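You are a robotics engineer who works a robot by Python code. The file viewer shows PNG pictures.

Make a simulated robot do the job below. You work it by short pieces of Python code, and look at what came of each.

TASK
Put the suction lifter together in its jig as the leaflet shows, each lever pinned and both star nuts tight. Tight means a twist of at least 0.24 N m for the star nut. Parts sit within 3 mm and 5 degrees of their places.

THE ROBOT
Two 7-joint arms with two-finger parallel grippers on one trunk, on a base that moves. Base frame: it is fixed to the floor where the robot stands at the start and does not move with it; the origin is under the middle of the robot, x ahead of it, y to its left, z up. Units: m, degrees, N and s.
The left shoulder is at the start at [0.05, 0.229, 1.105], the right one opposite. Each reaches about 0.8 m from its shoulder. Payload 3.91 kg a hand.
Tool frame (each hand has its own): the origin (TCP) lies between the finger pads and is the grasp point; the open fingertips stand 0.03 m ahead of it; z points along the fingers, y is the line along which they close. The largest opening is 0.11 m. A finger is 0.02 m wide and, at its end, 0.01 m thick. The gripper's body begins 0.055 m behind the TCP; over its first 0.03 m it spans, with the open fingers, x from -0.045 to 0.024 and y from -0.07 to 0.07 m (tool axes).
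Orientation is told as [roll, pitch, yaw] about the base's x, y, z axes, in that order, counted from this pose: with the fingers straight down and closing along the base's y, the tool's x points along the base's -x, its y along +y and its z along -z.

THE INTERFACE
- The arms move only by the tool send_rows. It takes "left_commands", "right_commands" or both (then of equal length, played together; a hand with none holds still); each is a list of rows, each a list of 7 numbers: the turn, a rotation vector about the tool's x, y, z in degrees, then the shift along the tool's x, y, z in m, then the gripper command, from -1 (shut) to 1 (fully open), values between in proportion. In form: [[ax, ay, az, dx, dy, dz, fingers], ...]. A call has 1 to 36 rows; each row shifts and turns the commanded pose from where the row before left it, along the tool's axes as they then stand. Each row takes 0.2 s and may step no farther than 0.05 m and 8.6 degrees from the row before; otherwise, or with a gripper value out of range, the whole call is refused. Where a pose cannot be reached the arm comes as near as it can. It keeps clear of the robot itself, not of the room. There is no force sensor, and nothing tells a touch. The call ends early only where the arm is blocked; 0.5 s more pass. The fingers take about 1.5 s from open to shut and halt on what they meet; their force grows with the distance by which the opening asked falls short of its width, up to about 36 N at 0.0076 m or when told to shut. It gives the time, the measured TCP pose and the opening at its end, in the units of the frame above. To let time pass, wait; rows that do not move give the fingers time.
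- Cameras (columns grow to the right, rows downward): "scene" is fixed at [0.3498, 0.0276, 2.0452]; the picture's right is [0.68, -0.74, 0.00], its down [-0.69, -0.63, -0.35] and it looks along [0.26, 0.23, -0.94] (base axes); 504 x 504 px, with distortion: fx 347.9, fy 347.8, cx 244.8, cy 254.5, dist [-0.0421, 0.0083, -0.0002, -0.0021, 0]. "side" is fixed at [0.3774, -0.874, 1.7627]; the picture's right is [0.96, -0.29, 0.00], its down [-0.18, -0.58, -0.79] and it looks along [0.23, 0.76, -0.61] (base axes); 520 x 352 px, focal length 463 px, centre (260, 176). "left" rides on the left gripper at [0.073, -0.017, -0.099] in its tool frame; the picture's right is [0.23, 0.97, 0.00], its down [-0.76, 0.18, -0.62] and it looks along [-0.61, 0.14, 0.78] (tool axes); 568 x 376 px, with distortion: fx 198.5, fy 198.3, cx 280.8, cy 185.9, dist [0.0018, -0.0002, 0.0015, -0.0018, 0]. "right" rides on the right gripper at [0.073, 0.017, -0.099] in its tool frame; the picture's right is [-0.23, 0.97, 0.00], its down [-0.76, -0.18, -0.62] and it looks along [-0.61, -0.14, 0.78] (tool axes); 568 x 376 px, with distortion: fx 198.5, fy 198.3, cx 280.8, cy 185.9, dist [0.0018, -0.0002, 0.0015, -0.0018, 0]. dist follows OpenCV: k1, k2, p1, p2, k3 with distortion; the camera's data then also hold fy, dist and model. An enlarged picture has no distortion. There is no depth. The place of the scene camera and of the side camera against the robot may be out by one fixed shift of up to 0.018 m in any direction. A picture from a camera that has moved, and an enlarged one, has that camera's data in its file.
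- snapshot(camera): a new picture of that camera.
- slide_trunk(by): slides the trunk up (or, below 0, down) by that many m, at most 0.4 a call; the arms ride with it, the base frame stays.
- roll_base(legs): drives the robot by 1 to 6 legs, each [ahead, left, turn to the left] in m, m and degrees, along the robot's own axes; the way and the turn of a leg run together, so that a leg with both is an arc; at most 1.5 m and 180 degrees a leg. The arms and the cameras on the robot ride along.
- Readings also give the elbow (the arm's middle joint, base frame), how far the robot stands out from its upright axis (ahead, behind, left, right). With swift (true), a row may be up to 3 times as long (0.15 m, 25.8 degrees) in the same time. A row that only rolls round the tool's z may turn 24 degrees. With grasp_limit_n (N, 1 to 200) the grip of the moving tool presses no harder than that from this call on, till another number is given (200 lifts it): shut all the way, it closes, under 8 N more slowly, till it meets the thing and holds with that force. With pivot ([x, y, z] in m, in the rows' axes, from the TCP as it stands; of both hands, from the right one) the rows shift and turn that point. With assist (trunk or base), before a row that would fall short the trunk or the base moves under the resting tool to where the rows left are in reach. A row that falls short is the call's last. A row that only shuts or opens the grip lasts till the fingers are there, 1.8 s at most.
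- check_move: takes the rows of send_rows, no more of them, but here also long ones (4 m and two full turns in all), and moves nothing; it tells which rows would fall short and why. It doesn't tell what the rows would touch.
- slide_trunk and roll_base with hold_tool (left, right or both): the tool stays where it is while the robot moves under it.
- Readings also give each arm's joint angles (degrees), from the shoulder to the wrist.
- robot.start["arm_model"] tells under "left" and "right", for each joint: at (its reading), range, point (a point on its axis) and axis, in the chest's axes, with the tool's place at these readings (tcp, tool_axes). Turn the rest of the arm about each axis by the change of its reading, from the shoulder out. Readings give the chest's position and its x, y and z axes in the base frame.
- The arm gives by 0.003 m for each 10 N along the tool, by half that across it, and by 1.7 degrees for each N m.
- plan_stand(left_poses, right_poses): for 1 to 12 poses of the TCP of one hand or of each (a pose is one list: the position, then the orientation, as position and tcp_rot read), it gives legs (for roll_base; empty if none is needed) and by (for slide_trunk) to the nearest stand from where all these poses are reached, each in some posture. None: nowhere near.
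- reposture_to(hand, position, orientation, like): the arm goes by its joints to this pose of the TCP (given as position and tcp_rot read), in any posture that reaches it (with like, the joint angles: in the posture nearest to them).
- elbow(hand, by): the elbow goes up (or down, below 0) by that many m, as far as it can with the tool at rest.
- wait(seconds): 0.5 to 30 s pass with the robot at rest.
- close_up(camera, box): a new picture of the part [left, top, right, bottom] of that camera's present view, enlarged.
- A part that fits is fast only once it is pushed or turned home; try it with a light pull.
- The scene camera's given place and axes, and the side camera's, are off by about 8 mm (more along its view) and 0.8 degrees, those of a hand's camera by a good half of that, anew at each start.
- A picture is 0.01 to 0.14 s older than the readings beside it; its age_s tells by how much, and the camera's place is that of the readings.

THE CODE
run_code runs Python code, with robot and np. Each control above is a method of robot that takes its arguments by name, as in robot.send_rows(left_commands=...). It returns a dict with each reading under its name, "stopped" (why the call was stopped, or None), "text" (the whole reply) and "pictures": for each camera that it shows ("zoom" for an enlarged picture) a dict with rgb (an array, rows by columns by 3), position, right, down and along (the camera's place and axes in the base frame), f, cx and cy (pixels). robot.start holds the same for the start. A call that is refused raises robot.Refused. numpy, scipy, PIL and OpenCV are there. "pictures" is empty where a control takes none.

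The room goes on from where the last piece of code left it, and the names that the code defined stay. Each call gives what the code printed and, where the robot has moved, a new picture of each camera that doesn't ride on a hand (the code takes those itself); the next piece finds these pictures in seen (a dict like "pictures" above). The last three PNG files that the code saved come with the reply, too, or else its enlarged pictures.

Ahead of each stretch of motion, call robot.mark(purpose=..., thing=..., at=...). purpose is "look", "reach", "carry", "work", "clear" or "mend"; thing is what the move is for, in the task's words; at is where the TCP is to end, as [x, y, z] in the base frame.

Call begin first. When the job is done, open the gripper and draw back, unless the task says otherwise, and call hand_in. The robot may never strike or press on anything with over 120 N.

Request:
begin()

```text
The code runs in /workdir/runs/start0.
t: 0.0
left_position: [0.5226, 0.2467, 1.133]
left_tcp_rot: [-0.1, -0.1, 0.1]
left_finger_gap: 0.11
left_joint angles: [109.8, 36.3, -81.1, 70.7, -80.9, 114.4, -142.3]
left_elbow: [0.2937, 0.3978, 1.197]
right_position: [0.4048, -0.0983, 1.1533]
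right_tcp_rot: [0.0, 0.0, -0.1]
right_finger_gap: 0.1098
right_joint angles: [110.3, 26.8, -71.6, 93.4, -68.2, 115.2, -105.4]
right_elbow: [0.3149, -0.3513, 1.2115]
trunk travel left (down, up): [-0.325, 0.178]
robot x, y, heading: [-0.0031, -0.0014, -0.1]
stands out: [0.57, 0.295, 0.463, 0.42]
chest position: [-0.0003, 0.0007, 1.1045]
chest axes: [[1.0, 0.0, 0.0], [0.0, 1.0, 0.0], [0.0, 0.0, 1.0]]
at 0 s; pictures: scene, side
```

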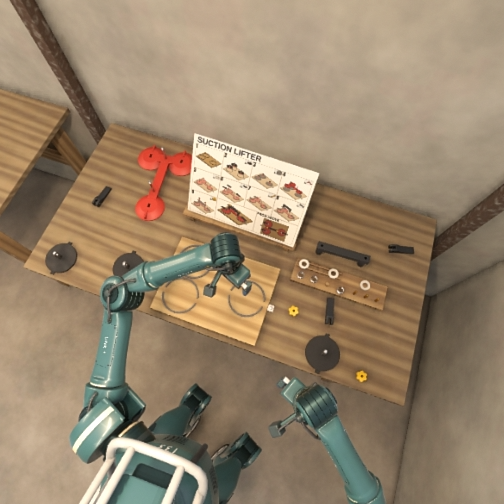

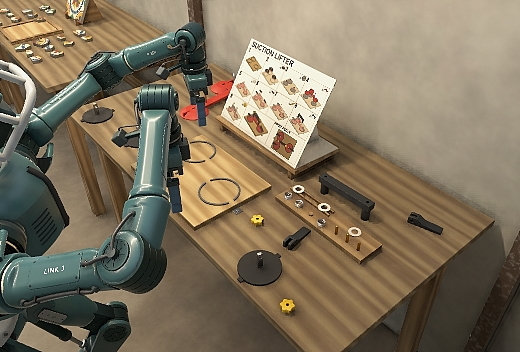

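```python
import json
print({k:(v if k not in('pictures','text','arm_model') else '...') for k,v in robot.start.items()})
print(robot.start['arm_model'])
for k,p in robot.start['pictures'].items(): print(k,{a:b for a,b in p.items() if a!='rgb'})
r=robot.close_up(camera='scene',box=[180,125,325,255])
print({a:b for a,b in r['pictures']['zoom'].items() if a!='rgb'}, r['pictures']['zoom']['rgb'].shape)
r=robot.close_up(camera='side',box=[215,30,345,175])
```

```text
{'stopped': None, 'text': '...', 't': 0.0, 'left_position': [0.5226, 0.2467, 1.133], 'left_tcp_rot': [-0.1, -0.1, 0.1], 'left_finger_gap': 0.11, 'left_joint angles': [109.8, 36.3, -81.1, 70.7, -80.9, 114.4, -142.3], 'left_elbow': [0.2937, 0.3978, 1.197], 'right_position': [0.4048, -0.0983, 1.1533], 'right_tcp_rot': [0.0, 0.0, -0.1], 'right_finger_gap': 0.1098, 'right_joint angles': [110.3, 26.8, -71.6, 93.4, -68.2, 115.2, -105.4], 'right_elbow': [0.3149, -0.3513, 1.2115], 'trunk travel left (down, up)': [-0.325, 0.178], 'robot x, y, heading': [-0.0031, -0.0014, -0.1], 'stands out': [0.57, 0.295, 0.463, 0.42], 'chest position': [-0.0003, 0.0007, 1.1045], 'chest axes': [[1.0, 0.0, 0.0], [0.0, 1.0, 0.0], [0.0, 0.0, 1.0]], 'pictures': '...', 'arm_model': '...'}
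{'left': {'at': [109.78, 36.3, -81.11, 70.72, -80.91, 114.45, -142.28], 'range': [[-66.0, 170.0], [-23.0, 147.0], [-147.0, 147.0], [2.0, 144.0], [-164.0, 164.0], [-115.0, 115.0], [-172.0, 172.0]], 'point': [[0.05, 0.1646, 0.0], [0.05, 0.229, 0.0], [0.1205, 0.2841, 0.0254], [0.2951, 0.3966, 0.0914], [0.3753, 0.3596, 0.1341], [0.5222, 0.2462, 0.2186], [0.5223, 0.2462, 0.1636]], 'axis': [[0.0, -1.0, 0.0], [-0.3384, 0.0, 0.941], [-0.7584, -0.592, -0.2728], [0.4205, -0.1246, -0.8987], [-0.7205, 0.5561, -0.4142], [0.6109, 0.7917, 0.0003], [-0.0005, 0.0, 1.0]], 'slides': [False, False, False, False, False, False, False], 'tcp': [0.5223, 0.2462, 0.0286], 'tool_axes': [[-1.0, -0.0012, -0.0005], [-0.0012, 1.0, 0.0], [0.0005, 0.0, -1.0]]}, 'right': {'at': [110.29, 26.81, -71.6, 93.42, -68.22, 115.16, -105.41], 'range': [[-66.0, 170.0], [-23.0, 147.0], [-147.0, 147.0], [2.0, 144.0], [-164.0, 164.0], [-115.0, 115.0], [-172.0, 172.0]], 'point': [[0.05, -0.1646, 0.0], [0.05, -0.229, 0.0], [0.1278, -0.271, 0.0288], [0.3153, -0.3519, 0.1048], [0.3556, -0.2762, 0.1524], [0.4048, -0.0982, 0.2391], [0.4048, -0.0982, 0.1841]], 'axis': [[0.0, -1.0, 0.0], [0.3468, 0.0, -0.9379], [0.8371, -0.4511, 0.3095], [-0.4627, -0.2817, 0.8406], [0.2415, 0.8722, 0.4253], [-0.9638, 0.2667, 0.0003], [-0.0003, 0.0001, -1.0]], 'slides': [False, False, False, False, False, False, False], 'tcp': [0.4048, -0.0982, 0.0491], 'tool_axes': [[-1.0, 0.001, 0.0003], [0.001, 1.0, 0.0001], [-0.0003, 0.0001, -1.0]]}}
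scene {'position': array([0.3498, 0.0276, 2.0452]), 'right': array([ 0.6761, -0.7368,  0.    ]), 'down': array([-0.6911, -0.6342, -0.3466]), 'along': array([ 0.2554,  0.2344, -0.938 ]), 'f': 347.9, 'cx': 244.8, 'cy': 254.5, 'fy': 347.8, 'dist': array([-0.0421,  0.0083, -0.0002, -0.0021,  0.    ]), 'model': 'radial', 'age_s': 0.042}
right {'position': array([ 0.3311, -0.0813,  1.2518]), 'right': array([ 2.272e-01,  9.738e-01, -7.000e-04]), 'down': array([ 0.7621, -0.1773,  0.6228]), 'along': array([ 0.6064, -0.1421, -0.7824]), 'f': 198.5, 'cx': 280.8, 'cy': 185.9, 'fy': 198.3, 'dist': array([ 0.0018, -0.0002,  0.0015, -0.0018,  0.    ]), 'model': 'radial', 'age_s': 0.051}
left {'position': array([0.4489, 0.2298, 1.2309]), 'right': array([-0.2265,  0.974 , -0.0018]), 'down': array([0.7618, 0.1784, 0.6228]), 'along': array([ 0.6068,  0.1397, -0.7825]), 'f': 198.5, 'cx': 280.8, 'cy': 185.9, 'fy': 198.3, 'dist': array([ 0.0018, -0.0002,  0.0015, -0.0018,  0.    ]), 'model': 'radial', 'age_s': 0.047}
side {'position': array([ 0.3774, -0.874 ,  1.7627]), 'right': array([ 0.9566, -0.2915,  0.    ]), 'down': array([-0.178 , -0.5843, -0.7917]), 'along': array([ 0.2308,  0.7574, -0.6109]), 'f': 463.2, 'cx': 260.0, 'cy': 176.0, 'age_s': 0.038}
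{'position': array([0.3498, 0.0276, 2.0452]), 'right': array([ 0.6761, -0.7368,  0.    ]), 'down': array([-0.6911, -0.6342, -0.3466]), 'along': array([ 0.2554,  0.2344, -0.938 ]), 'f': 1199.6, 'cx': 224.5, 'cy': 476.3, 'age_s': 0.042} (504, 504, 3)
at 0 s; pictures: 002_zoom.png, 003_zoom.png
```

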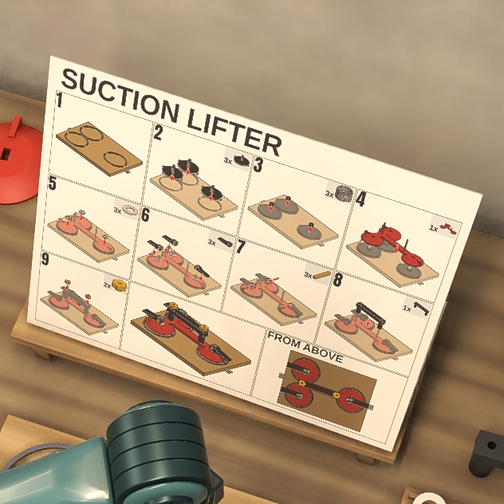

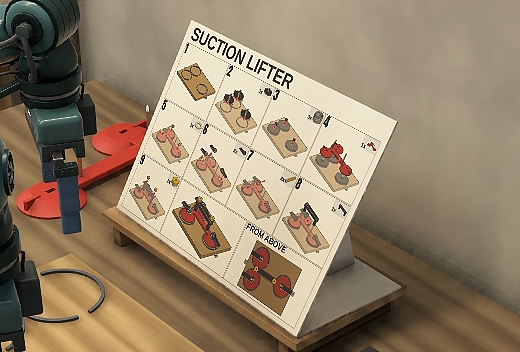

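```python
from PIL import Image
import cv2
def save(a,name): Image.fromarray(np.asarray(a).astype(np.uint8)).save(name)
def zoom(cam,box):
    return robot.close_up(camera=cam,box=box)['pictures']['zoom']
L=robot.snapshot(camera='left')['pictures']['left']
R=robot.snapshot(camera='right')['pictures']['right']
save(L['rgb'],'L.png');save(R['rgb'],'R.png')
```

```text
at 0 s; pictures: L.png, R.png
```

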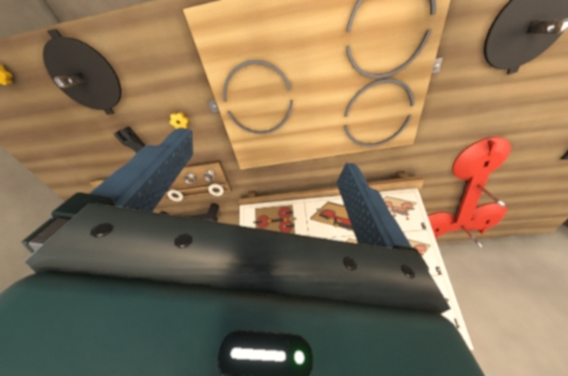

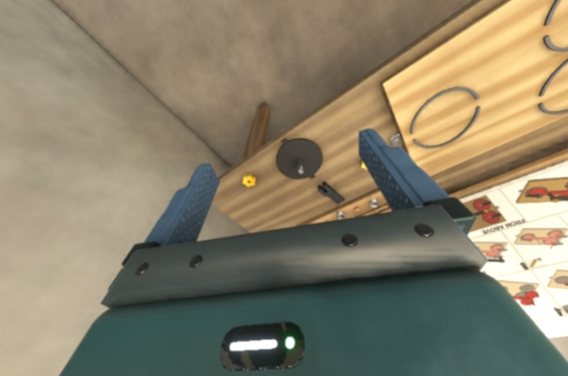

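```python
z=zoom('scene',[192,145,257,210]);save(z['rgb'],'a.png')
z=zoom('scene',[246,158,316,228]);save(z['rgb'],'b.png')
z=zoom('scene',[186,180,256,250]);save(z['rgb'],'c.png')
```

```text
at 0 s; pictures: a.png, b.png, c.png
```

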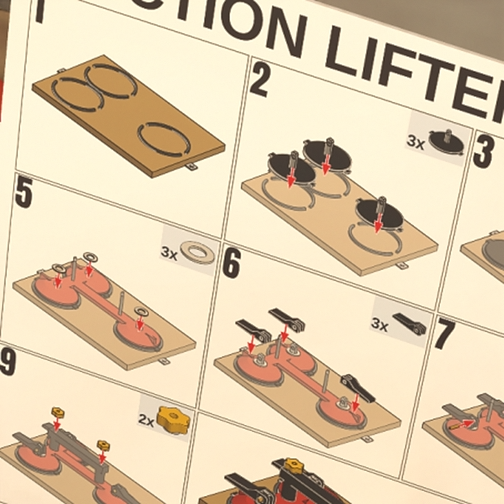

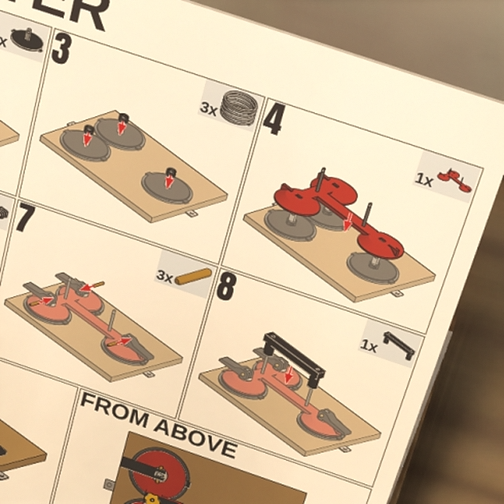

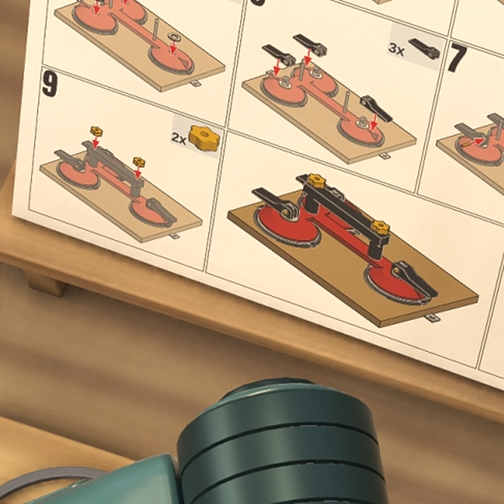

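```python
z=zoom('scene',[255,213,297,255]);save(cv2.resize(z['rgb'],None,fx=1.8,fy=1.8,interpolation=cv2.INTER_CUBIC),'a.png')
z=zoom('scene',[213,200,255,242]);save(cv2.resize(z['rgb'],None,fx=1.8,fy=1.8,interpolation=cv2.INTER_CUBIC),'b.png')
z=zoom('scene',[217,178,277,228]);save(cv2.resize(z['rgb'],None,fx=2,fy=2,interpolation=cv2.INTER_CUBIC),'c.png')
```

```text
at 0 s; pictures: a.png, b.png, c.png
```

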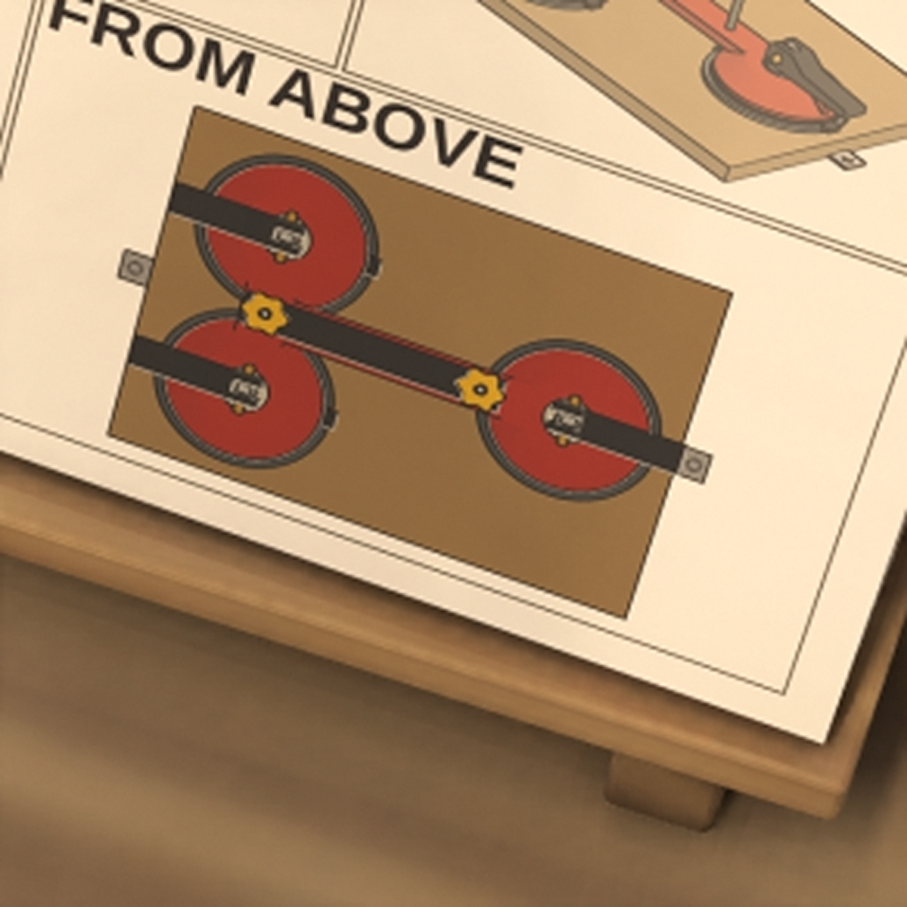

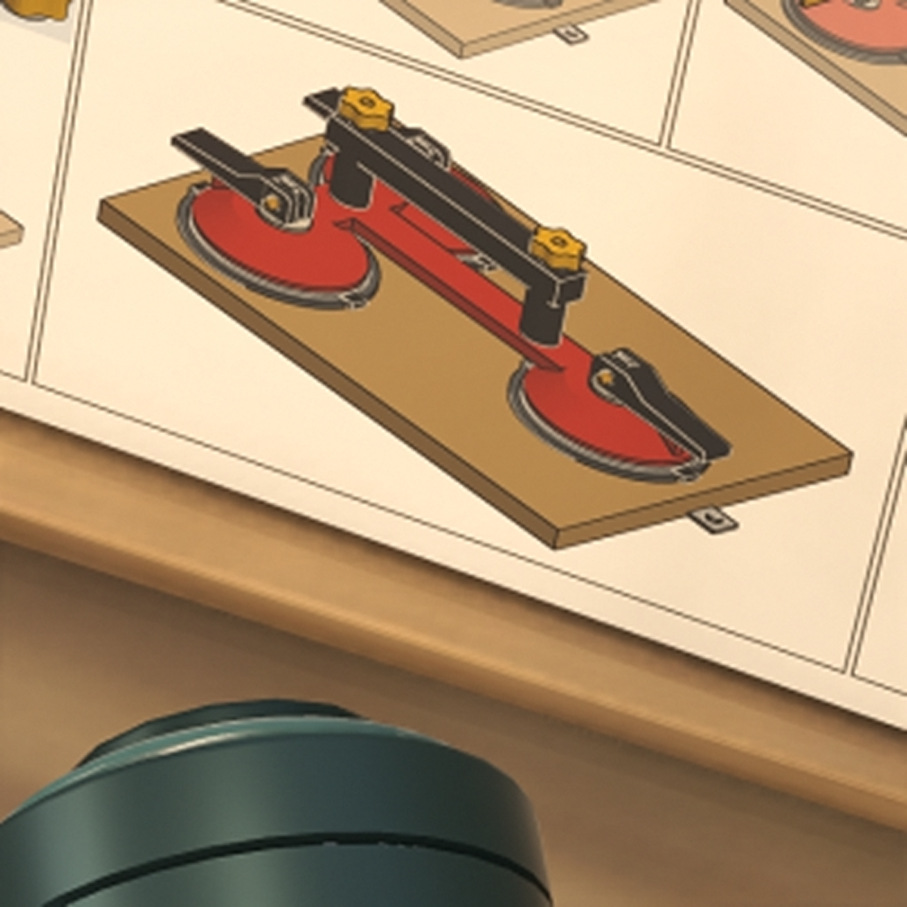

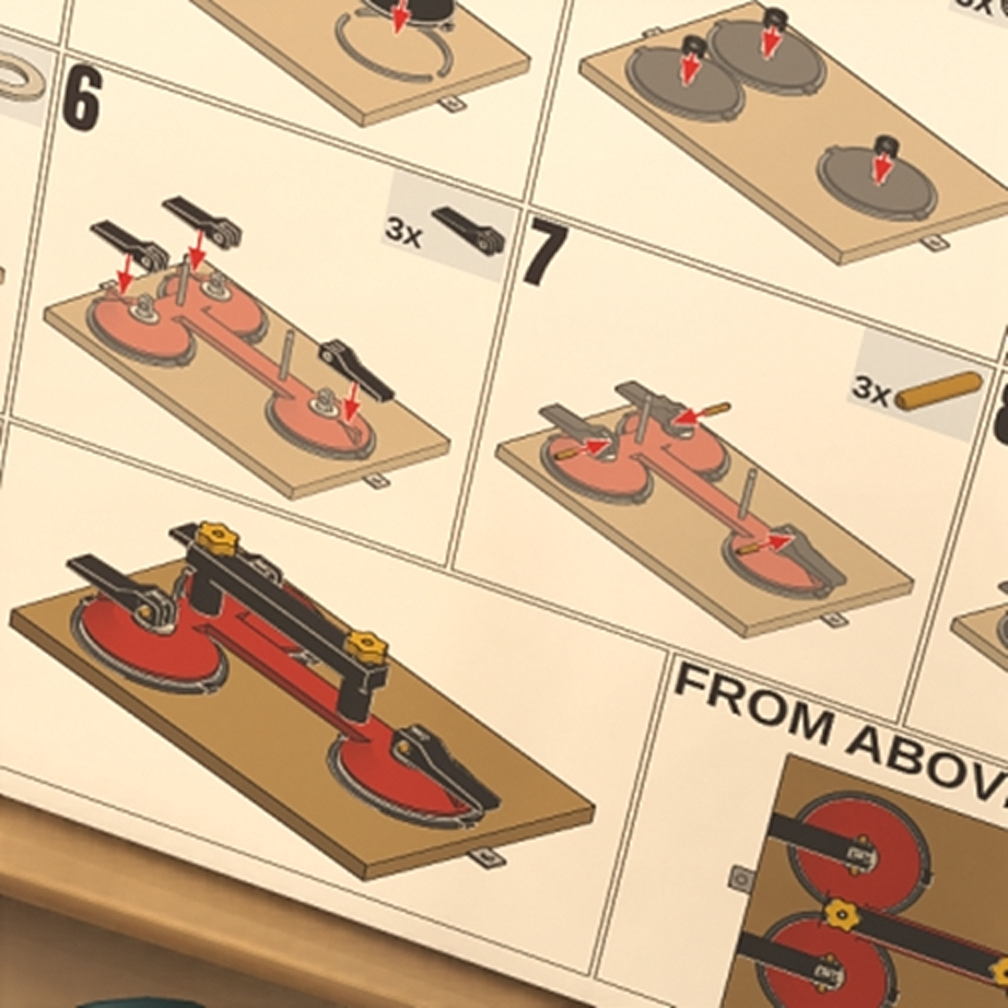

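```python
def zs(cam,box,name,k=1.8):
    z=zoom(cam,box);save(cv2.resize(z['rgb'],None,fx=k,fy=k,interpolation=cv2.INTER_CUBIC),name);return z
zs('scene',[285,230,395,340],'a.png')
zs('side',[270,165,390,265],'b.png',2)
zs('scene',[120,135,210,225],'c.png')
```

```text
at 0 s; pictures: a.png, b.png, c.png
```

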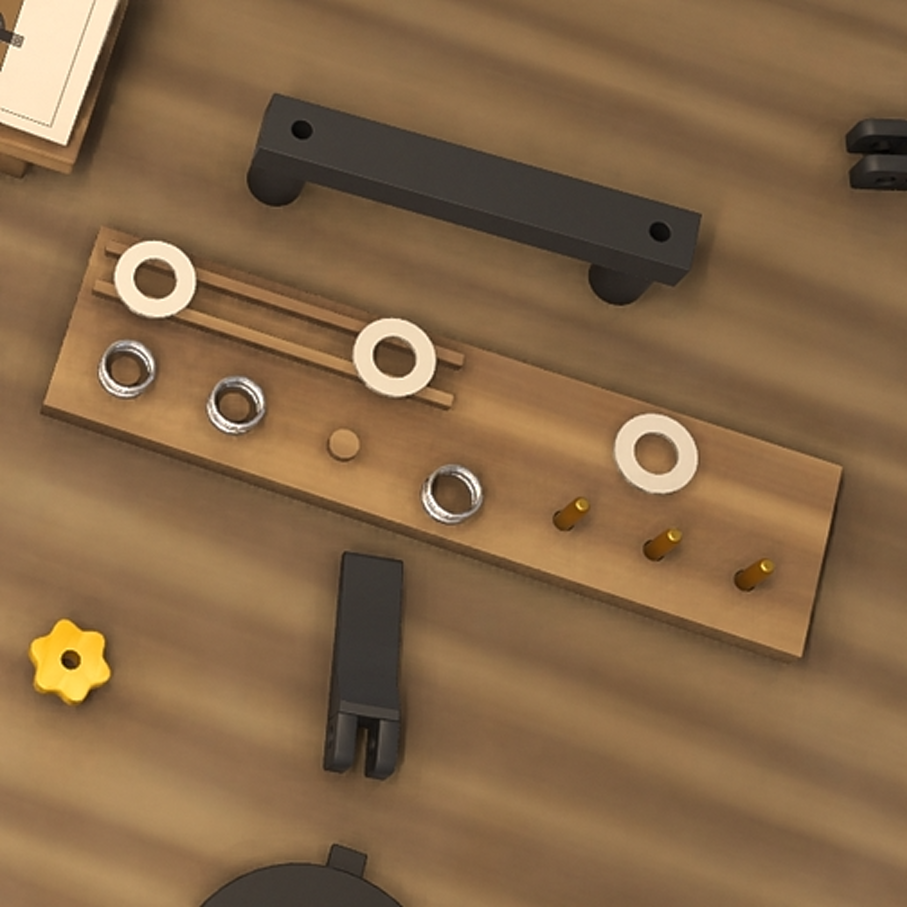

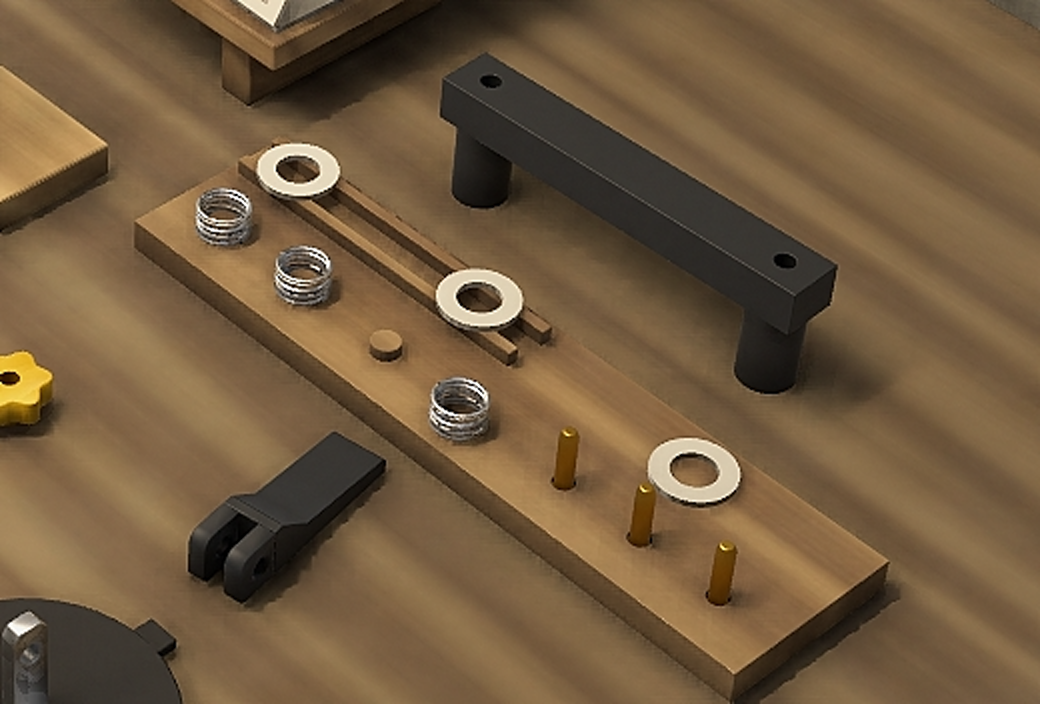

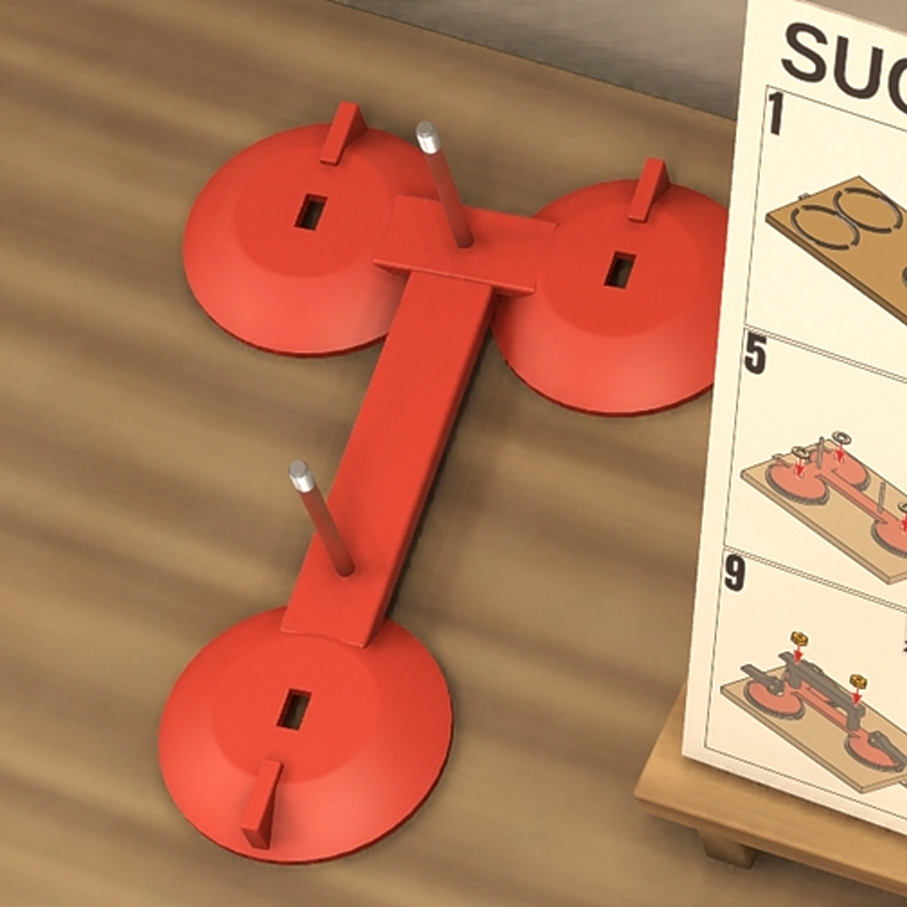

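```python
zs('scene',[295,325,375,405],'a.png')
zs('side',[225,240,310,320],'b.png',2)
zs('scene',[35,175,150,290],'c.png')
```

```text
at 0 s; pictures: a.png, b.png, c.png
```

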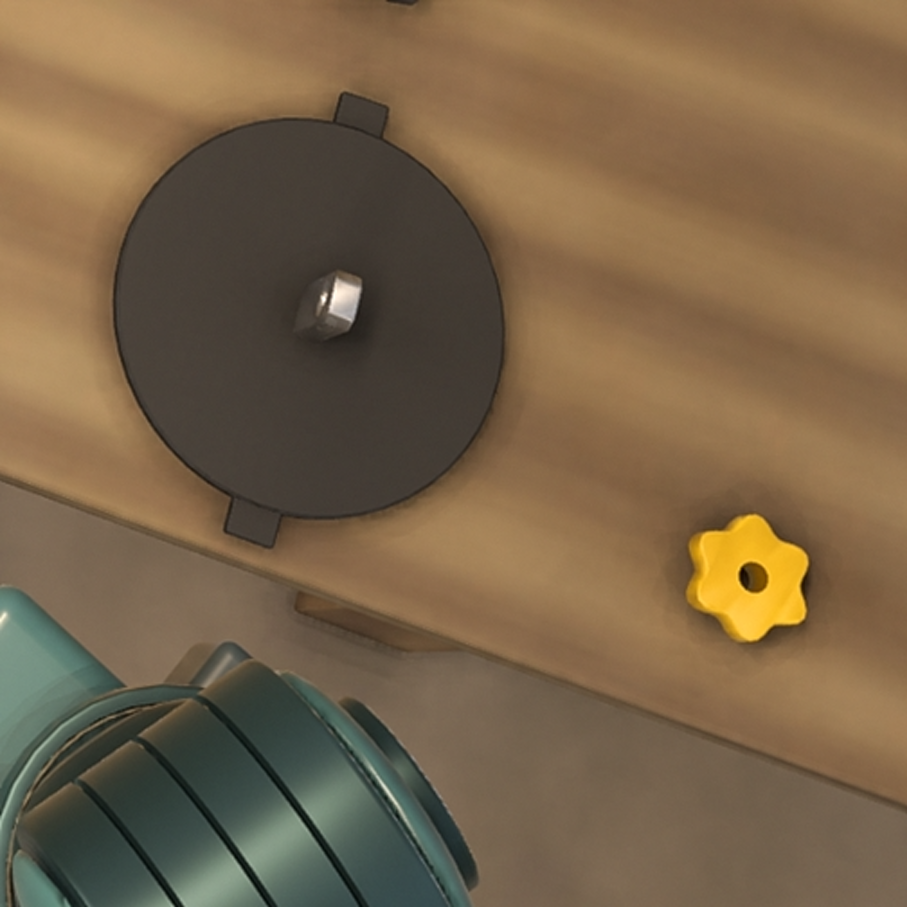

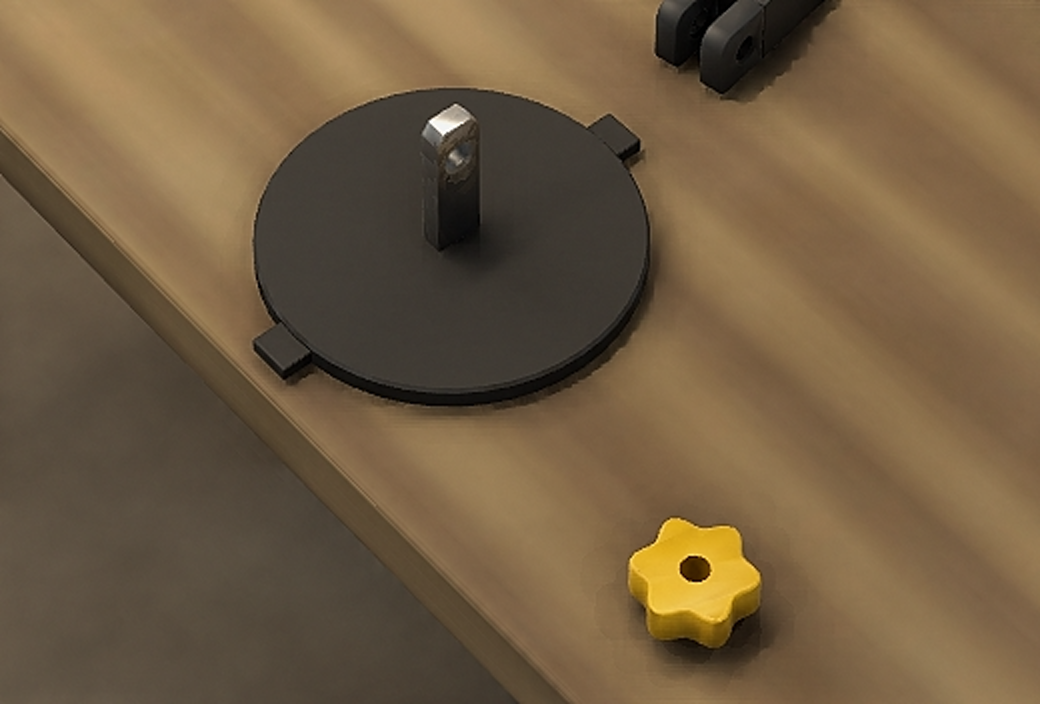

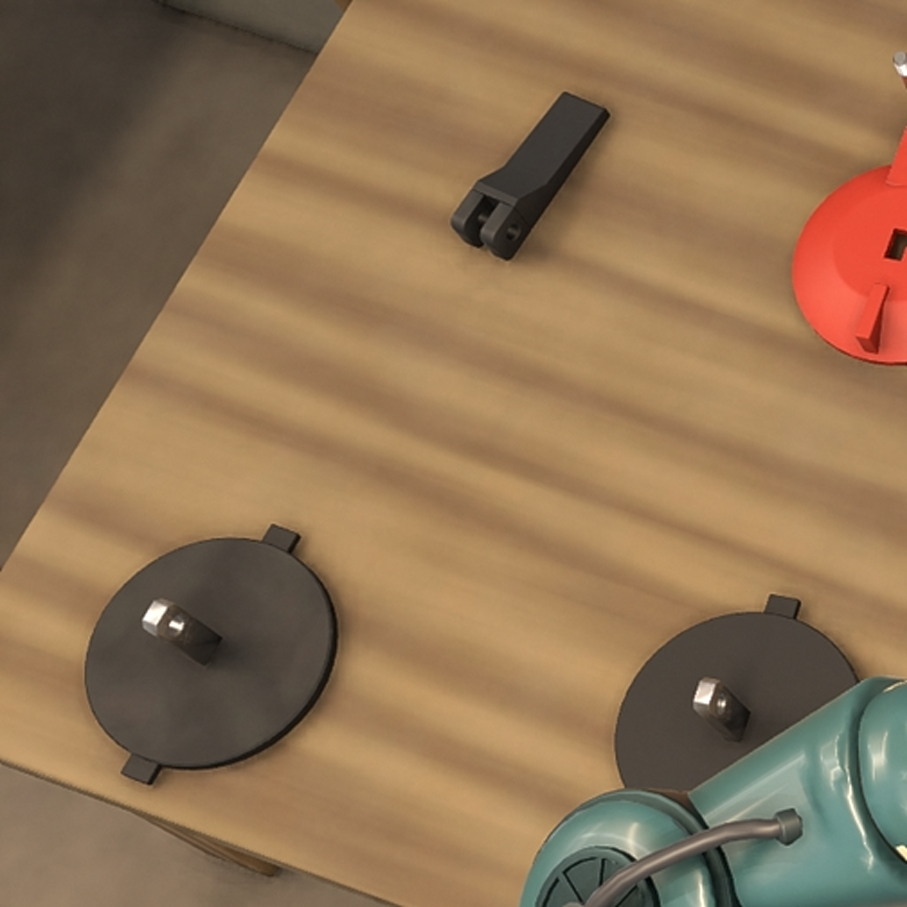

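```python
zs('scene',[145,220,290,365],'a.png')
zs('side',[160,130,280,230],'b.png',2)
zs('side',[395,195,455,245],'c.png',2)
```

```text
at 0 s; pictures: a.png, b.png, c.png
```

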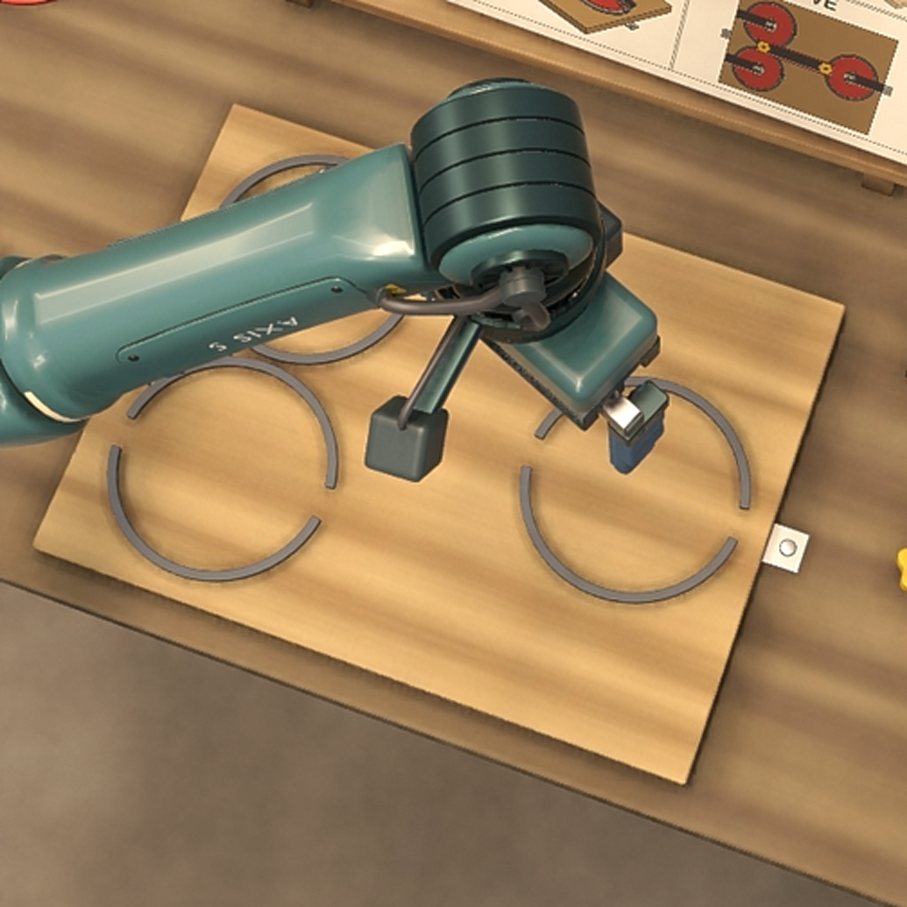

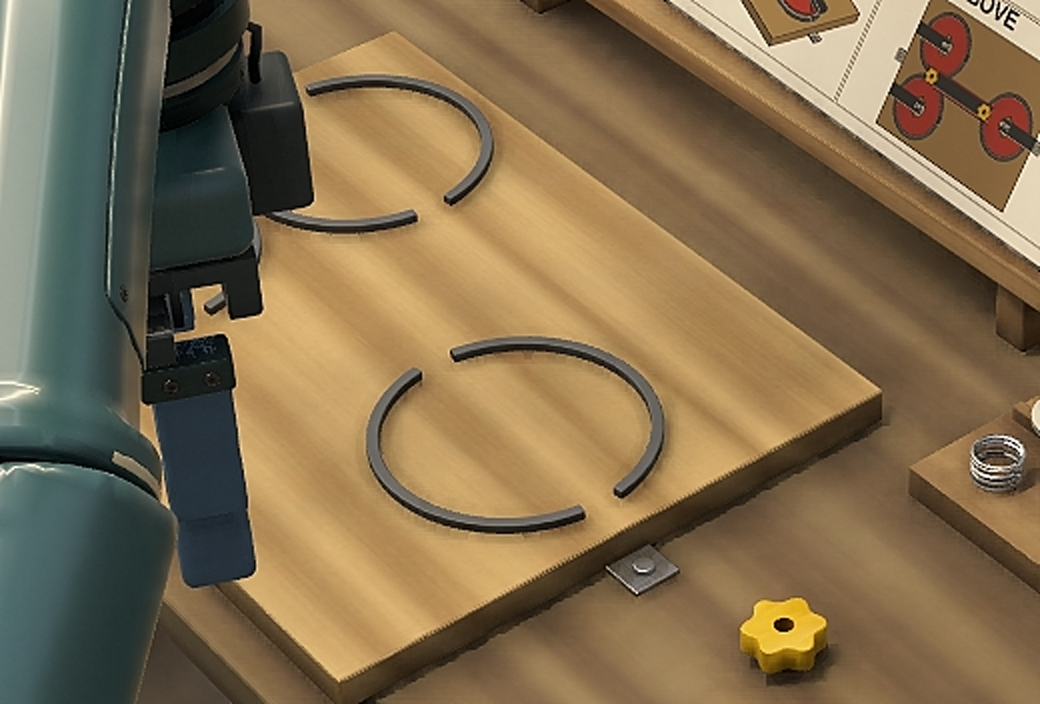

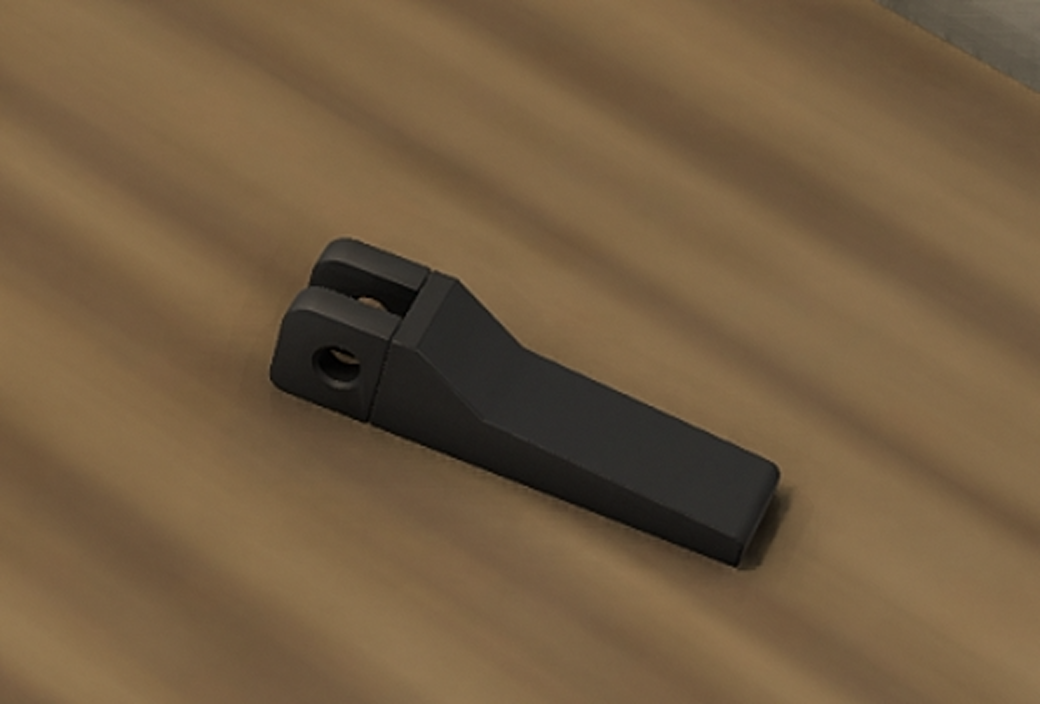

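```python
src='''
import numpy as np, cv2
from PIL import Image, ImageDraw
from scipy.spatial.transform import Rotation as Rot
def camR(p): 
    M=np.array([p['right'],p['down'],p['along']],float).T
    u,s,vt=np.linalg.svd(M); return u@vt
def Kof(p): return np.array([[p['f'],0,p['cx']],[0,p.get('fy',p['f']),p['cy']],[0,0,1.]])
def ray(p,uv):
    uv=np.array(uv,float)
    if 'dist' in p and p['dist'] is not None:
        n=cv2.undistortPoints(uv.reshape(1,1,2),Kof(p),np.array(p['dist'],float)).ravel()
    else: n=np.array([(uv[0]-p['cx'])/p['f'],(uv[1]-p['cy'])/p.get('fy',p['f'])])
    d=camR(p)@np.array([n[0],n[1],1.]); return np.array(p['position'],float),d/np.linalg.norm(d)
def onz(p,uv,z):
    o,d=ray(p,uv); return o+d*(z-o[2])/d[2]
def proj(p,X):
    X=np.atleast_2d(np.array(X,float)); c=(X-np.array(p['position']))@camR(p)
    if 'dist' in p and p['dist'] is not None:
        return cv2.projectPoints(c,np.zeros(3),np.zeros(3),Kof(p),np.array(p['dist'],float))[0].reshape(-1,2)
    return np.c_[p['f']*c[:,0]/c[:,2]+p['cx'],p.get('fy',p['f'])*c[:,1]/c[:,2]+p['cy']]
def tri(rays):
    A=np.zeros((3,3));b=np.zeros(3)
    for o,d in rays:
        M=np.eye(3)-np.outer(d,d);A+=M;b+=M@o
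    X=np.linalg.solve(A,b)
    return X,[float(np.linalg.norm(np.cross(X-o,d))) for o,d in rays]
R0=np.diag([-1.,1,-1])
def rpy2R(rpy): return Rot.from_euler('xyz',rpy,degrees=True).as_matrix()@R0
def R2rpy(R): return Rot.from_matrix(R@R0.T).as_euler('xyz',degrees=True)
'''
open('lib.py','w').write(src); exec(src)
np.set_printoptions(precision=4,suppress=True,linewidth=150)
A=zoom('scene',[285,230,395,340]);B=zoom('side',[270,165,390,265])
def u(p,k): return (np.array(p,float)+0.5)/k-0.5
pairs={'h1':((301,129),(491,80)),'h2':((660,232),(785,261)),'w1':((155,279),(298,169)),'w2':((394,357),(479,297)),'w3':((656,453),(694,469)),
'p1':((581,504),(569,431)),'p2':((675,535),(646,487)),'p3':((767,566),(728,545)),'peg':((344,443),(386,340)),'rackc':((843,467),(888,563)),'rackd':((802,656),(735,677)),'nut':((71,659),(9,379)),'lev':((343,552),(334,432))}
for k,(a,b) in pairs.items():
    print(k,*tri([ray(A,u(a,1.8)),ray(B,u(b,2))]))
print(A['rgb'].shape,B['rgb'].shape)
```

```text
h1 [0.8843 0.1344 0.8982] [0.009987911231125026, 0.009987911231125317]
h2 [ 0.9509 -0.0101  0.8979] [0.009268711363176228, 0.009268711363175992]
w1 [0.7997 0.1411 0.8639] [0.00998353756851073, 0.00998353756851087]
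w2 [0.8421 0.0409 0.8638] [0.00956958227934579, 0.009569582279345838]
w3 [ 0.887  -0.0701  0.8563] [0.009052904835792054, 0.009052904835791891]
p1 [ 0.8367 -0.0577  0.8798] [0.008983030521070301, 0.008983030521070518]
p2 [ 0.8519 -0.095   0.8805] [0.008600213235245525, 0.008600213235245884]
p3 [ 0.8677 -0.1315  0.8803] [0.008926724951934528, 0.0089267249519344]
peg [0.7982 0.0332 0.8584] [0.009428034164364196, 0.00942803416436363]
rackc [ 0.9382 -0.1344  0.8523] [0.008400290585075288, 0.008400290585075194]
rackd [ 0.8569 -0.1687  0.8517] [0.00802933218256046, 0.008029332182560182]
nut [0.6454 0.0607 0.8545] [0.009019762129986949, 0.009019762129986907]
lev [0.7647 0.0034 0.8433] [0.009502529383189, 0.009502529383189165]
(504, 504, 3) (352, 520, 3)
at 0 s; pictures: 021_zoom.png, 022_zoom.png
```

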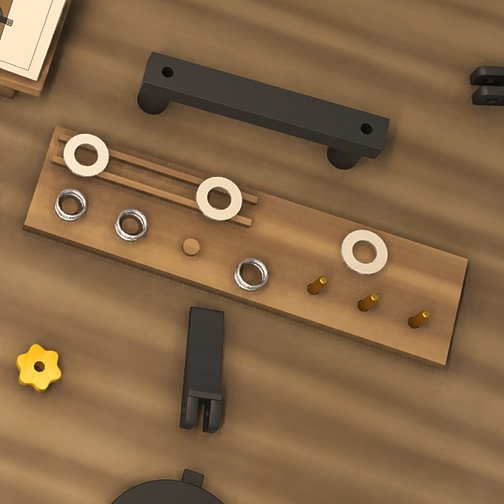

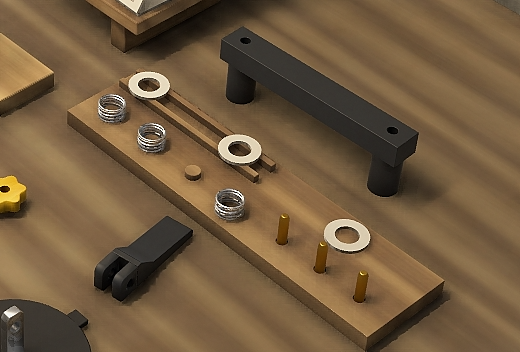

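```python
S0=robot.start['pictures']['scene']
pts={'tblNL':((24,267),.838),'tblNR':((405,402),.838),'tblFR':((436,218),.838),'tblFL':((110,125),.838),
'padR':((322.5,353),.845),'padL1':((61.5,258),.845),'padL2':((128,267),.845),'levL':((101,196),.85),'levM':((329,311),.85),'levR':((401,249),.85),
'nut1':((293,311),.855),'nut2':((361,376),.855),'bodyS':((149,206),.86),'bodyA':((151,156),.86),'bodyB':((181.5,162),.86),
'jigNL':((150.5,307),.856),'jigNR':((254.5,345),.856),'jigFR':((280,269),.856),'jigFL':((182,236.5),.856),'ringS':((246.5,298),.856),'ringN':((180.5,295),.856),'ringF':((196,261),.856),
'leafBL':((188,209),.88),'leafBR':((292,247),.88)}
for k,(uv,z) in pts.items(): print(k,onz(S0,uv,z))
```

```text
tblNL [0.0906 0.8968 0.838 ]
tblNR [ 0.6544 -0.4004  0.838 ]
tblFR [ 1.2966 -0.1194  0.838 ]
tblFL [0.7251 1.1646 0.838 ]
padR [ 0.5935 -0.1023  0.845 ]
padL1 [0.2087 0.8169 0.845 ]
padL2 [0.3534 0.6078 0.845 ]
levL [0.474  0.9082 0.85  ]
levM [ 0.7189 -0.0306  0.85  ]
levR [ 1.0848 -0.0879  0.85  ]
nut1 [0.6332 0.0619 0.855 ]
nut2 [ 0.6191 -0.2406  0.855 ]
bodyS [0.5703 0.7289 0.86  ]
bodyA [0.7298 0.895  0.86  ]
bodyB [0.7935 0.7817 0.86  ]
jigNL [0.3103 0.434  0.856 ]
jigNR [0.4585 0.0832 0.856 ]
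jigFR [0.7182 0.194  0.856 ]
jigFL [0.5684 0.5449 0.856 ]
ringS [0.5585 0.211  0.856 ]
ringN [0.4103 0.3882 0.856 ]
ringF [0.5357 0.4379 0.856 ]
leafBL [0.6572 0.5991 0.88  ]
leafBR [0.8033 0.2128 0.88  ]
at 0 s; pictures: none, as the robot has not moved
```

```python
import time
zs('left',[170,0,460,190],'a.png',2)
zs('left',[140,110,230,170],'b.png',2)
zs('left',[310,150,400,210],'c.png',2)
```

```text
at 0 s; pictures: a.png, b.png, c.png
```

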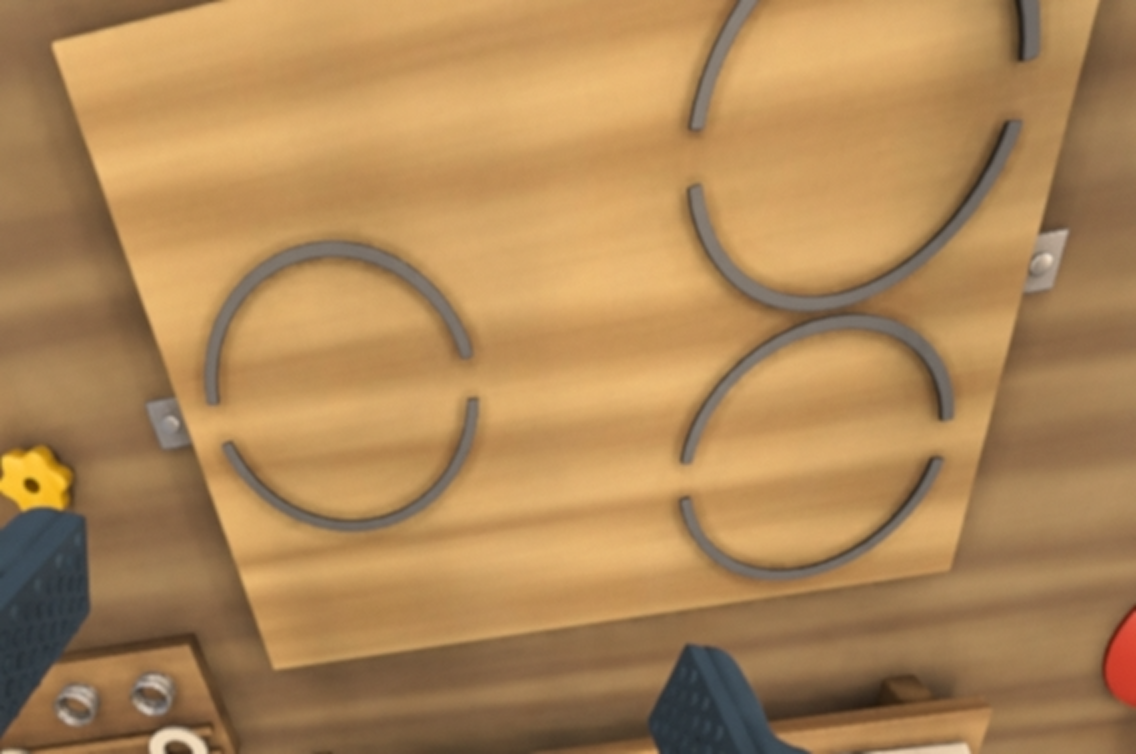

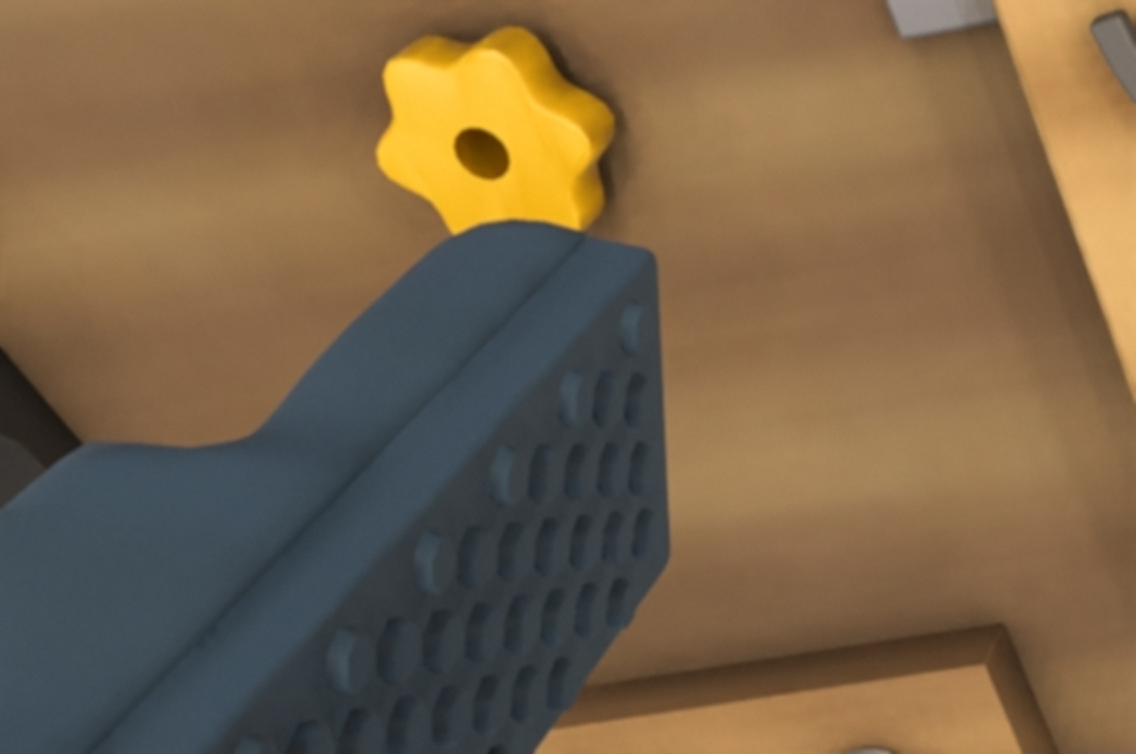

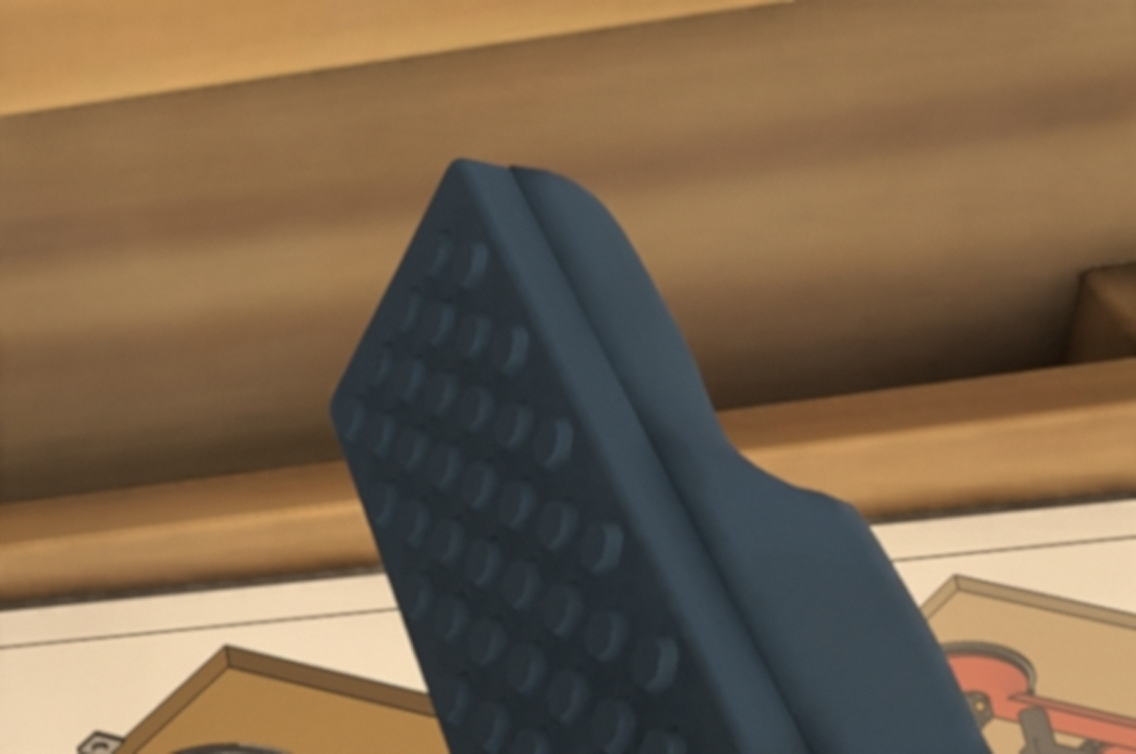

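```python
VIEWS={}
STATE=dict(robot.start)
def toolpose(h,st=None):
    st=st or STATE
    return np.array(st[h+'_position'],float),rpy2R(st[h+'_tcp_rot'])
def grab(name,cam,box=None,show=None,k=2):
    r=robot.close_up(camera=cam,box=[float(b) for b in box]) if box is not None else robot.snapshot(camera=cam)
    p=dict(r['pictures']['zoom' if box is not None else cam]); p['cam']=cam;p['box']=box;p['t']=STATE['t']
    p['tools']={h:toolpose(h) for h in('left','right')};p['gap']={h:STATE[h+'_finger_gap'] for h in('left','right')}
    VIEWS[name]=p
    if show: save(cv2.resize(p['rgb'],None,fx=k,fy=k,interpolation=cv2.INTER_CUBIC),show)
    return p
grab('sc_rack','scene',[285,230,395,340]);grab('si_rack','side',[270,165,390,265])
grab('sc_jig','scene',[145,220,290,365]);grab('si_jig','side',[160,130,280,230]);grab('l_jig','left',[170,0,460,190])
grab('sc_padR','scene',[295,325,375,405]);grab('si_padR','side',[225,240,310,320]);grab('sc_body','scene',[120,135,210,225]);grab('sc_padL','scene',[35,175,150,290])
grab('l_padR','left',[0,20,200,150],'a.png');grab('l_body','left',[400,120,568,260],'b.png');grab('r_padR','right',[230,115,400,230],'c.png')
print(robot.snapshot(camera='left').keys())
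```

```text
dict_keys(['stopped', 'text', 'taken', 'pictures'])
at 0 s; pictures: a.png, b.png, c.png
```

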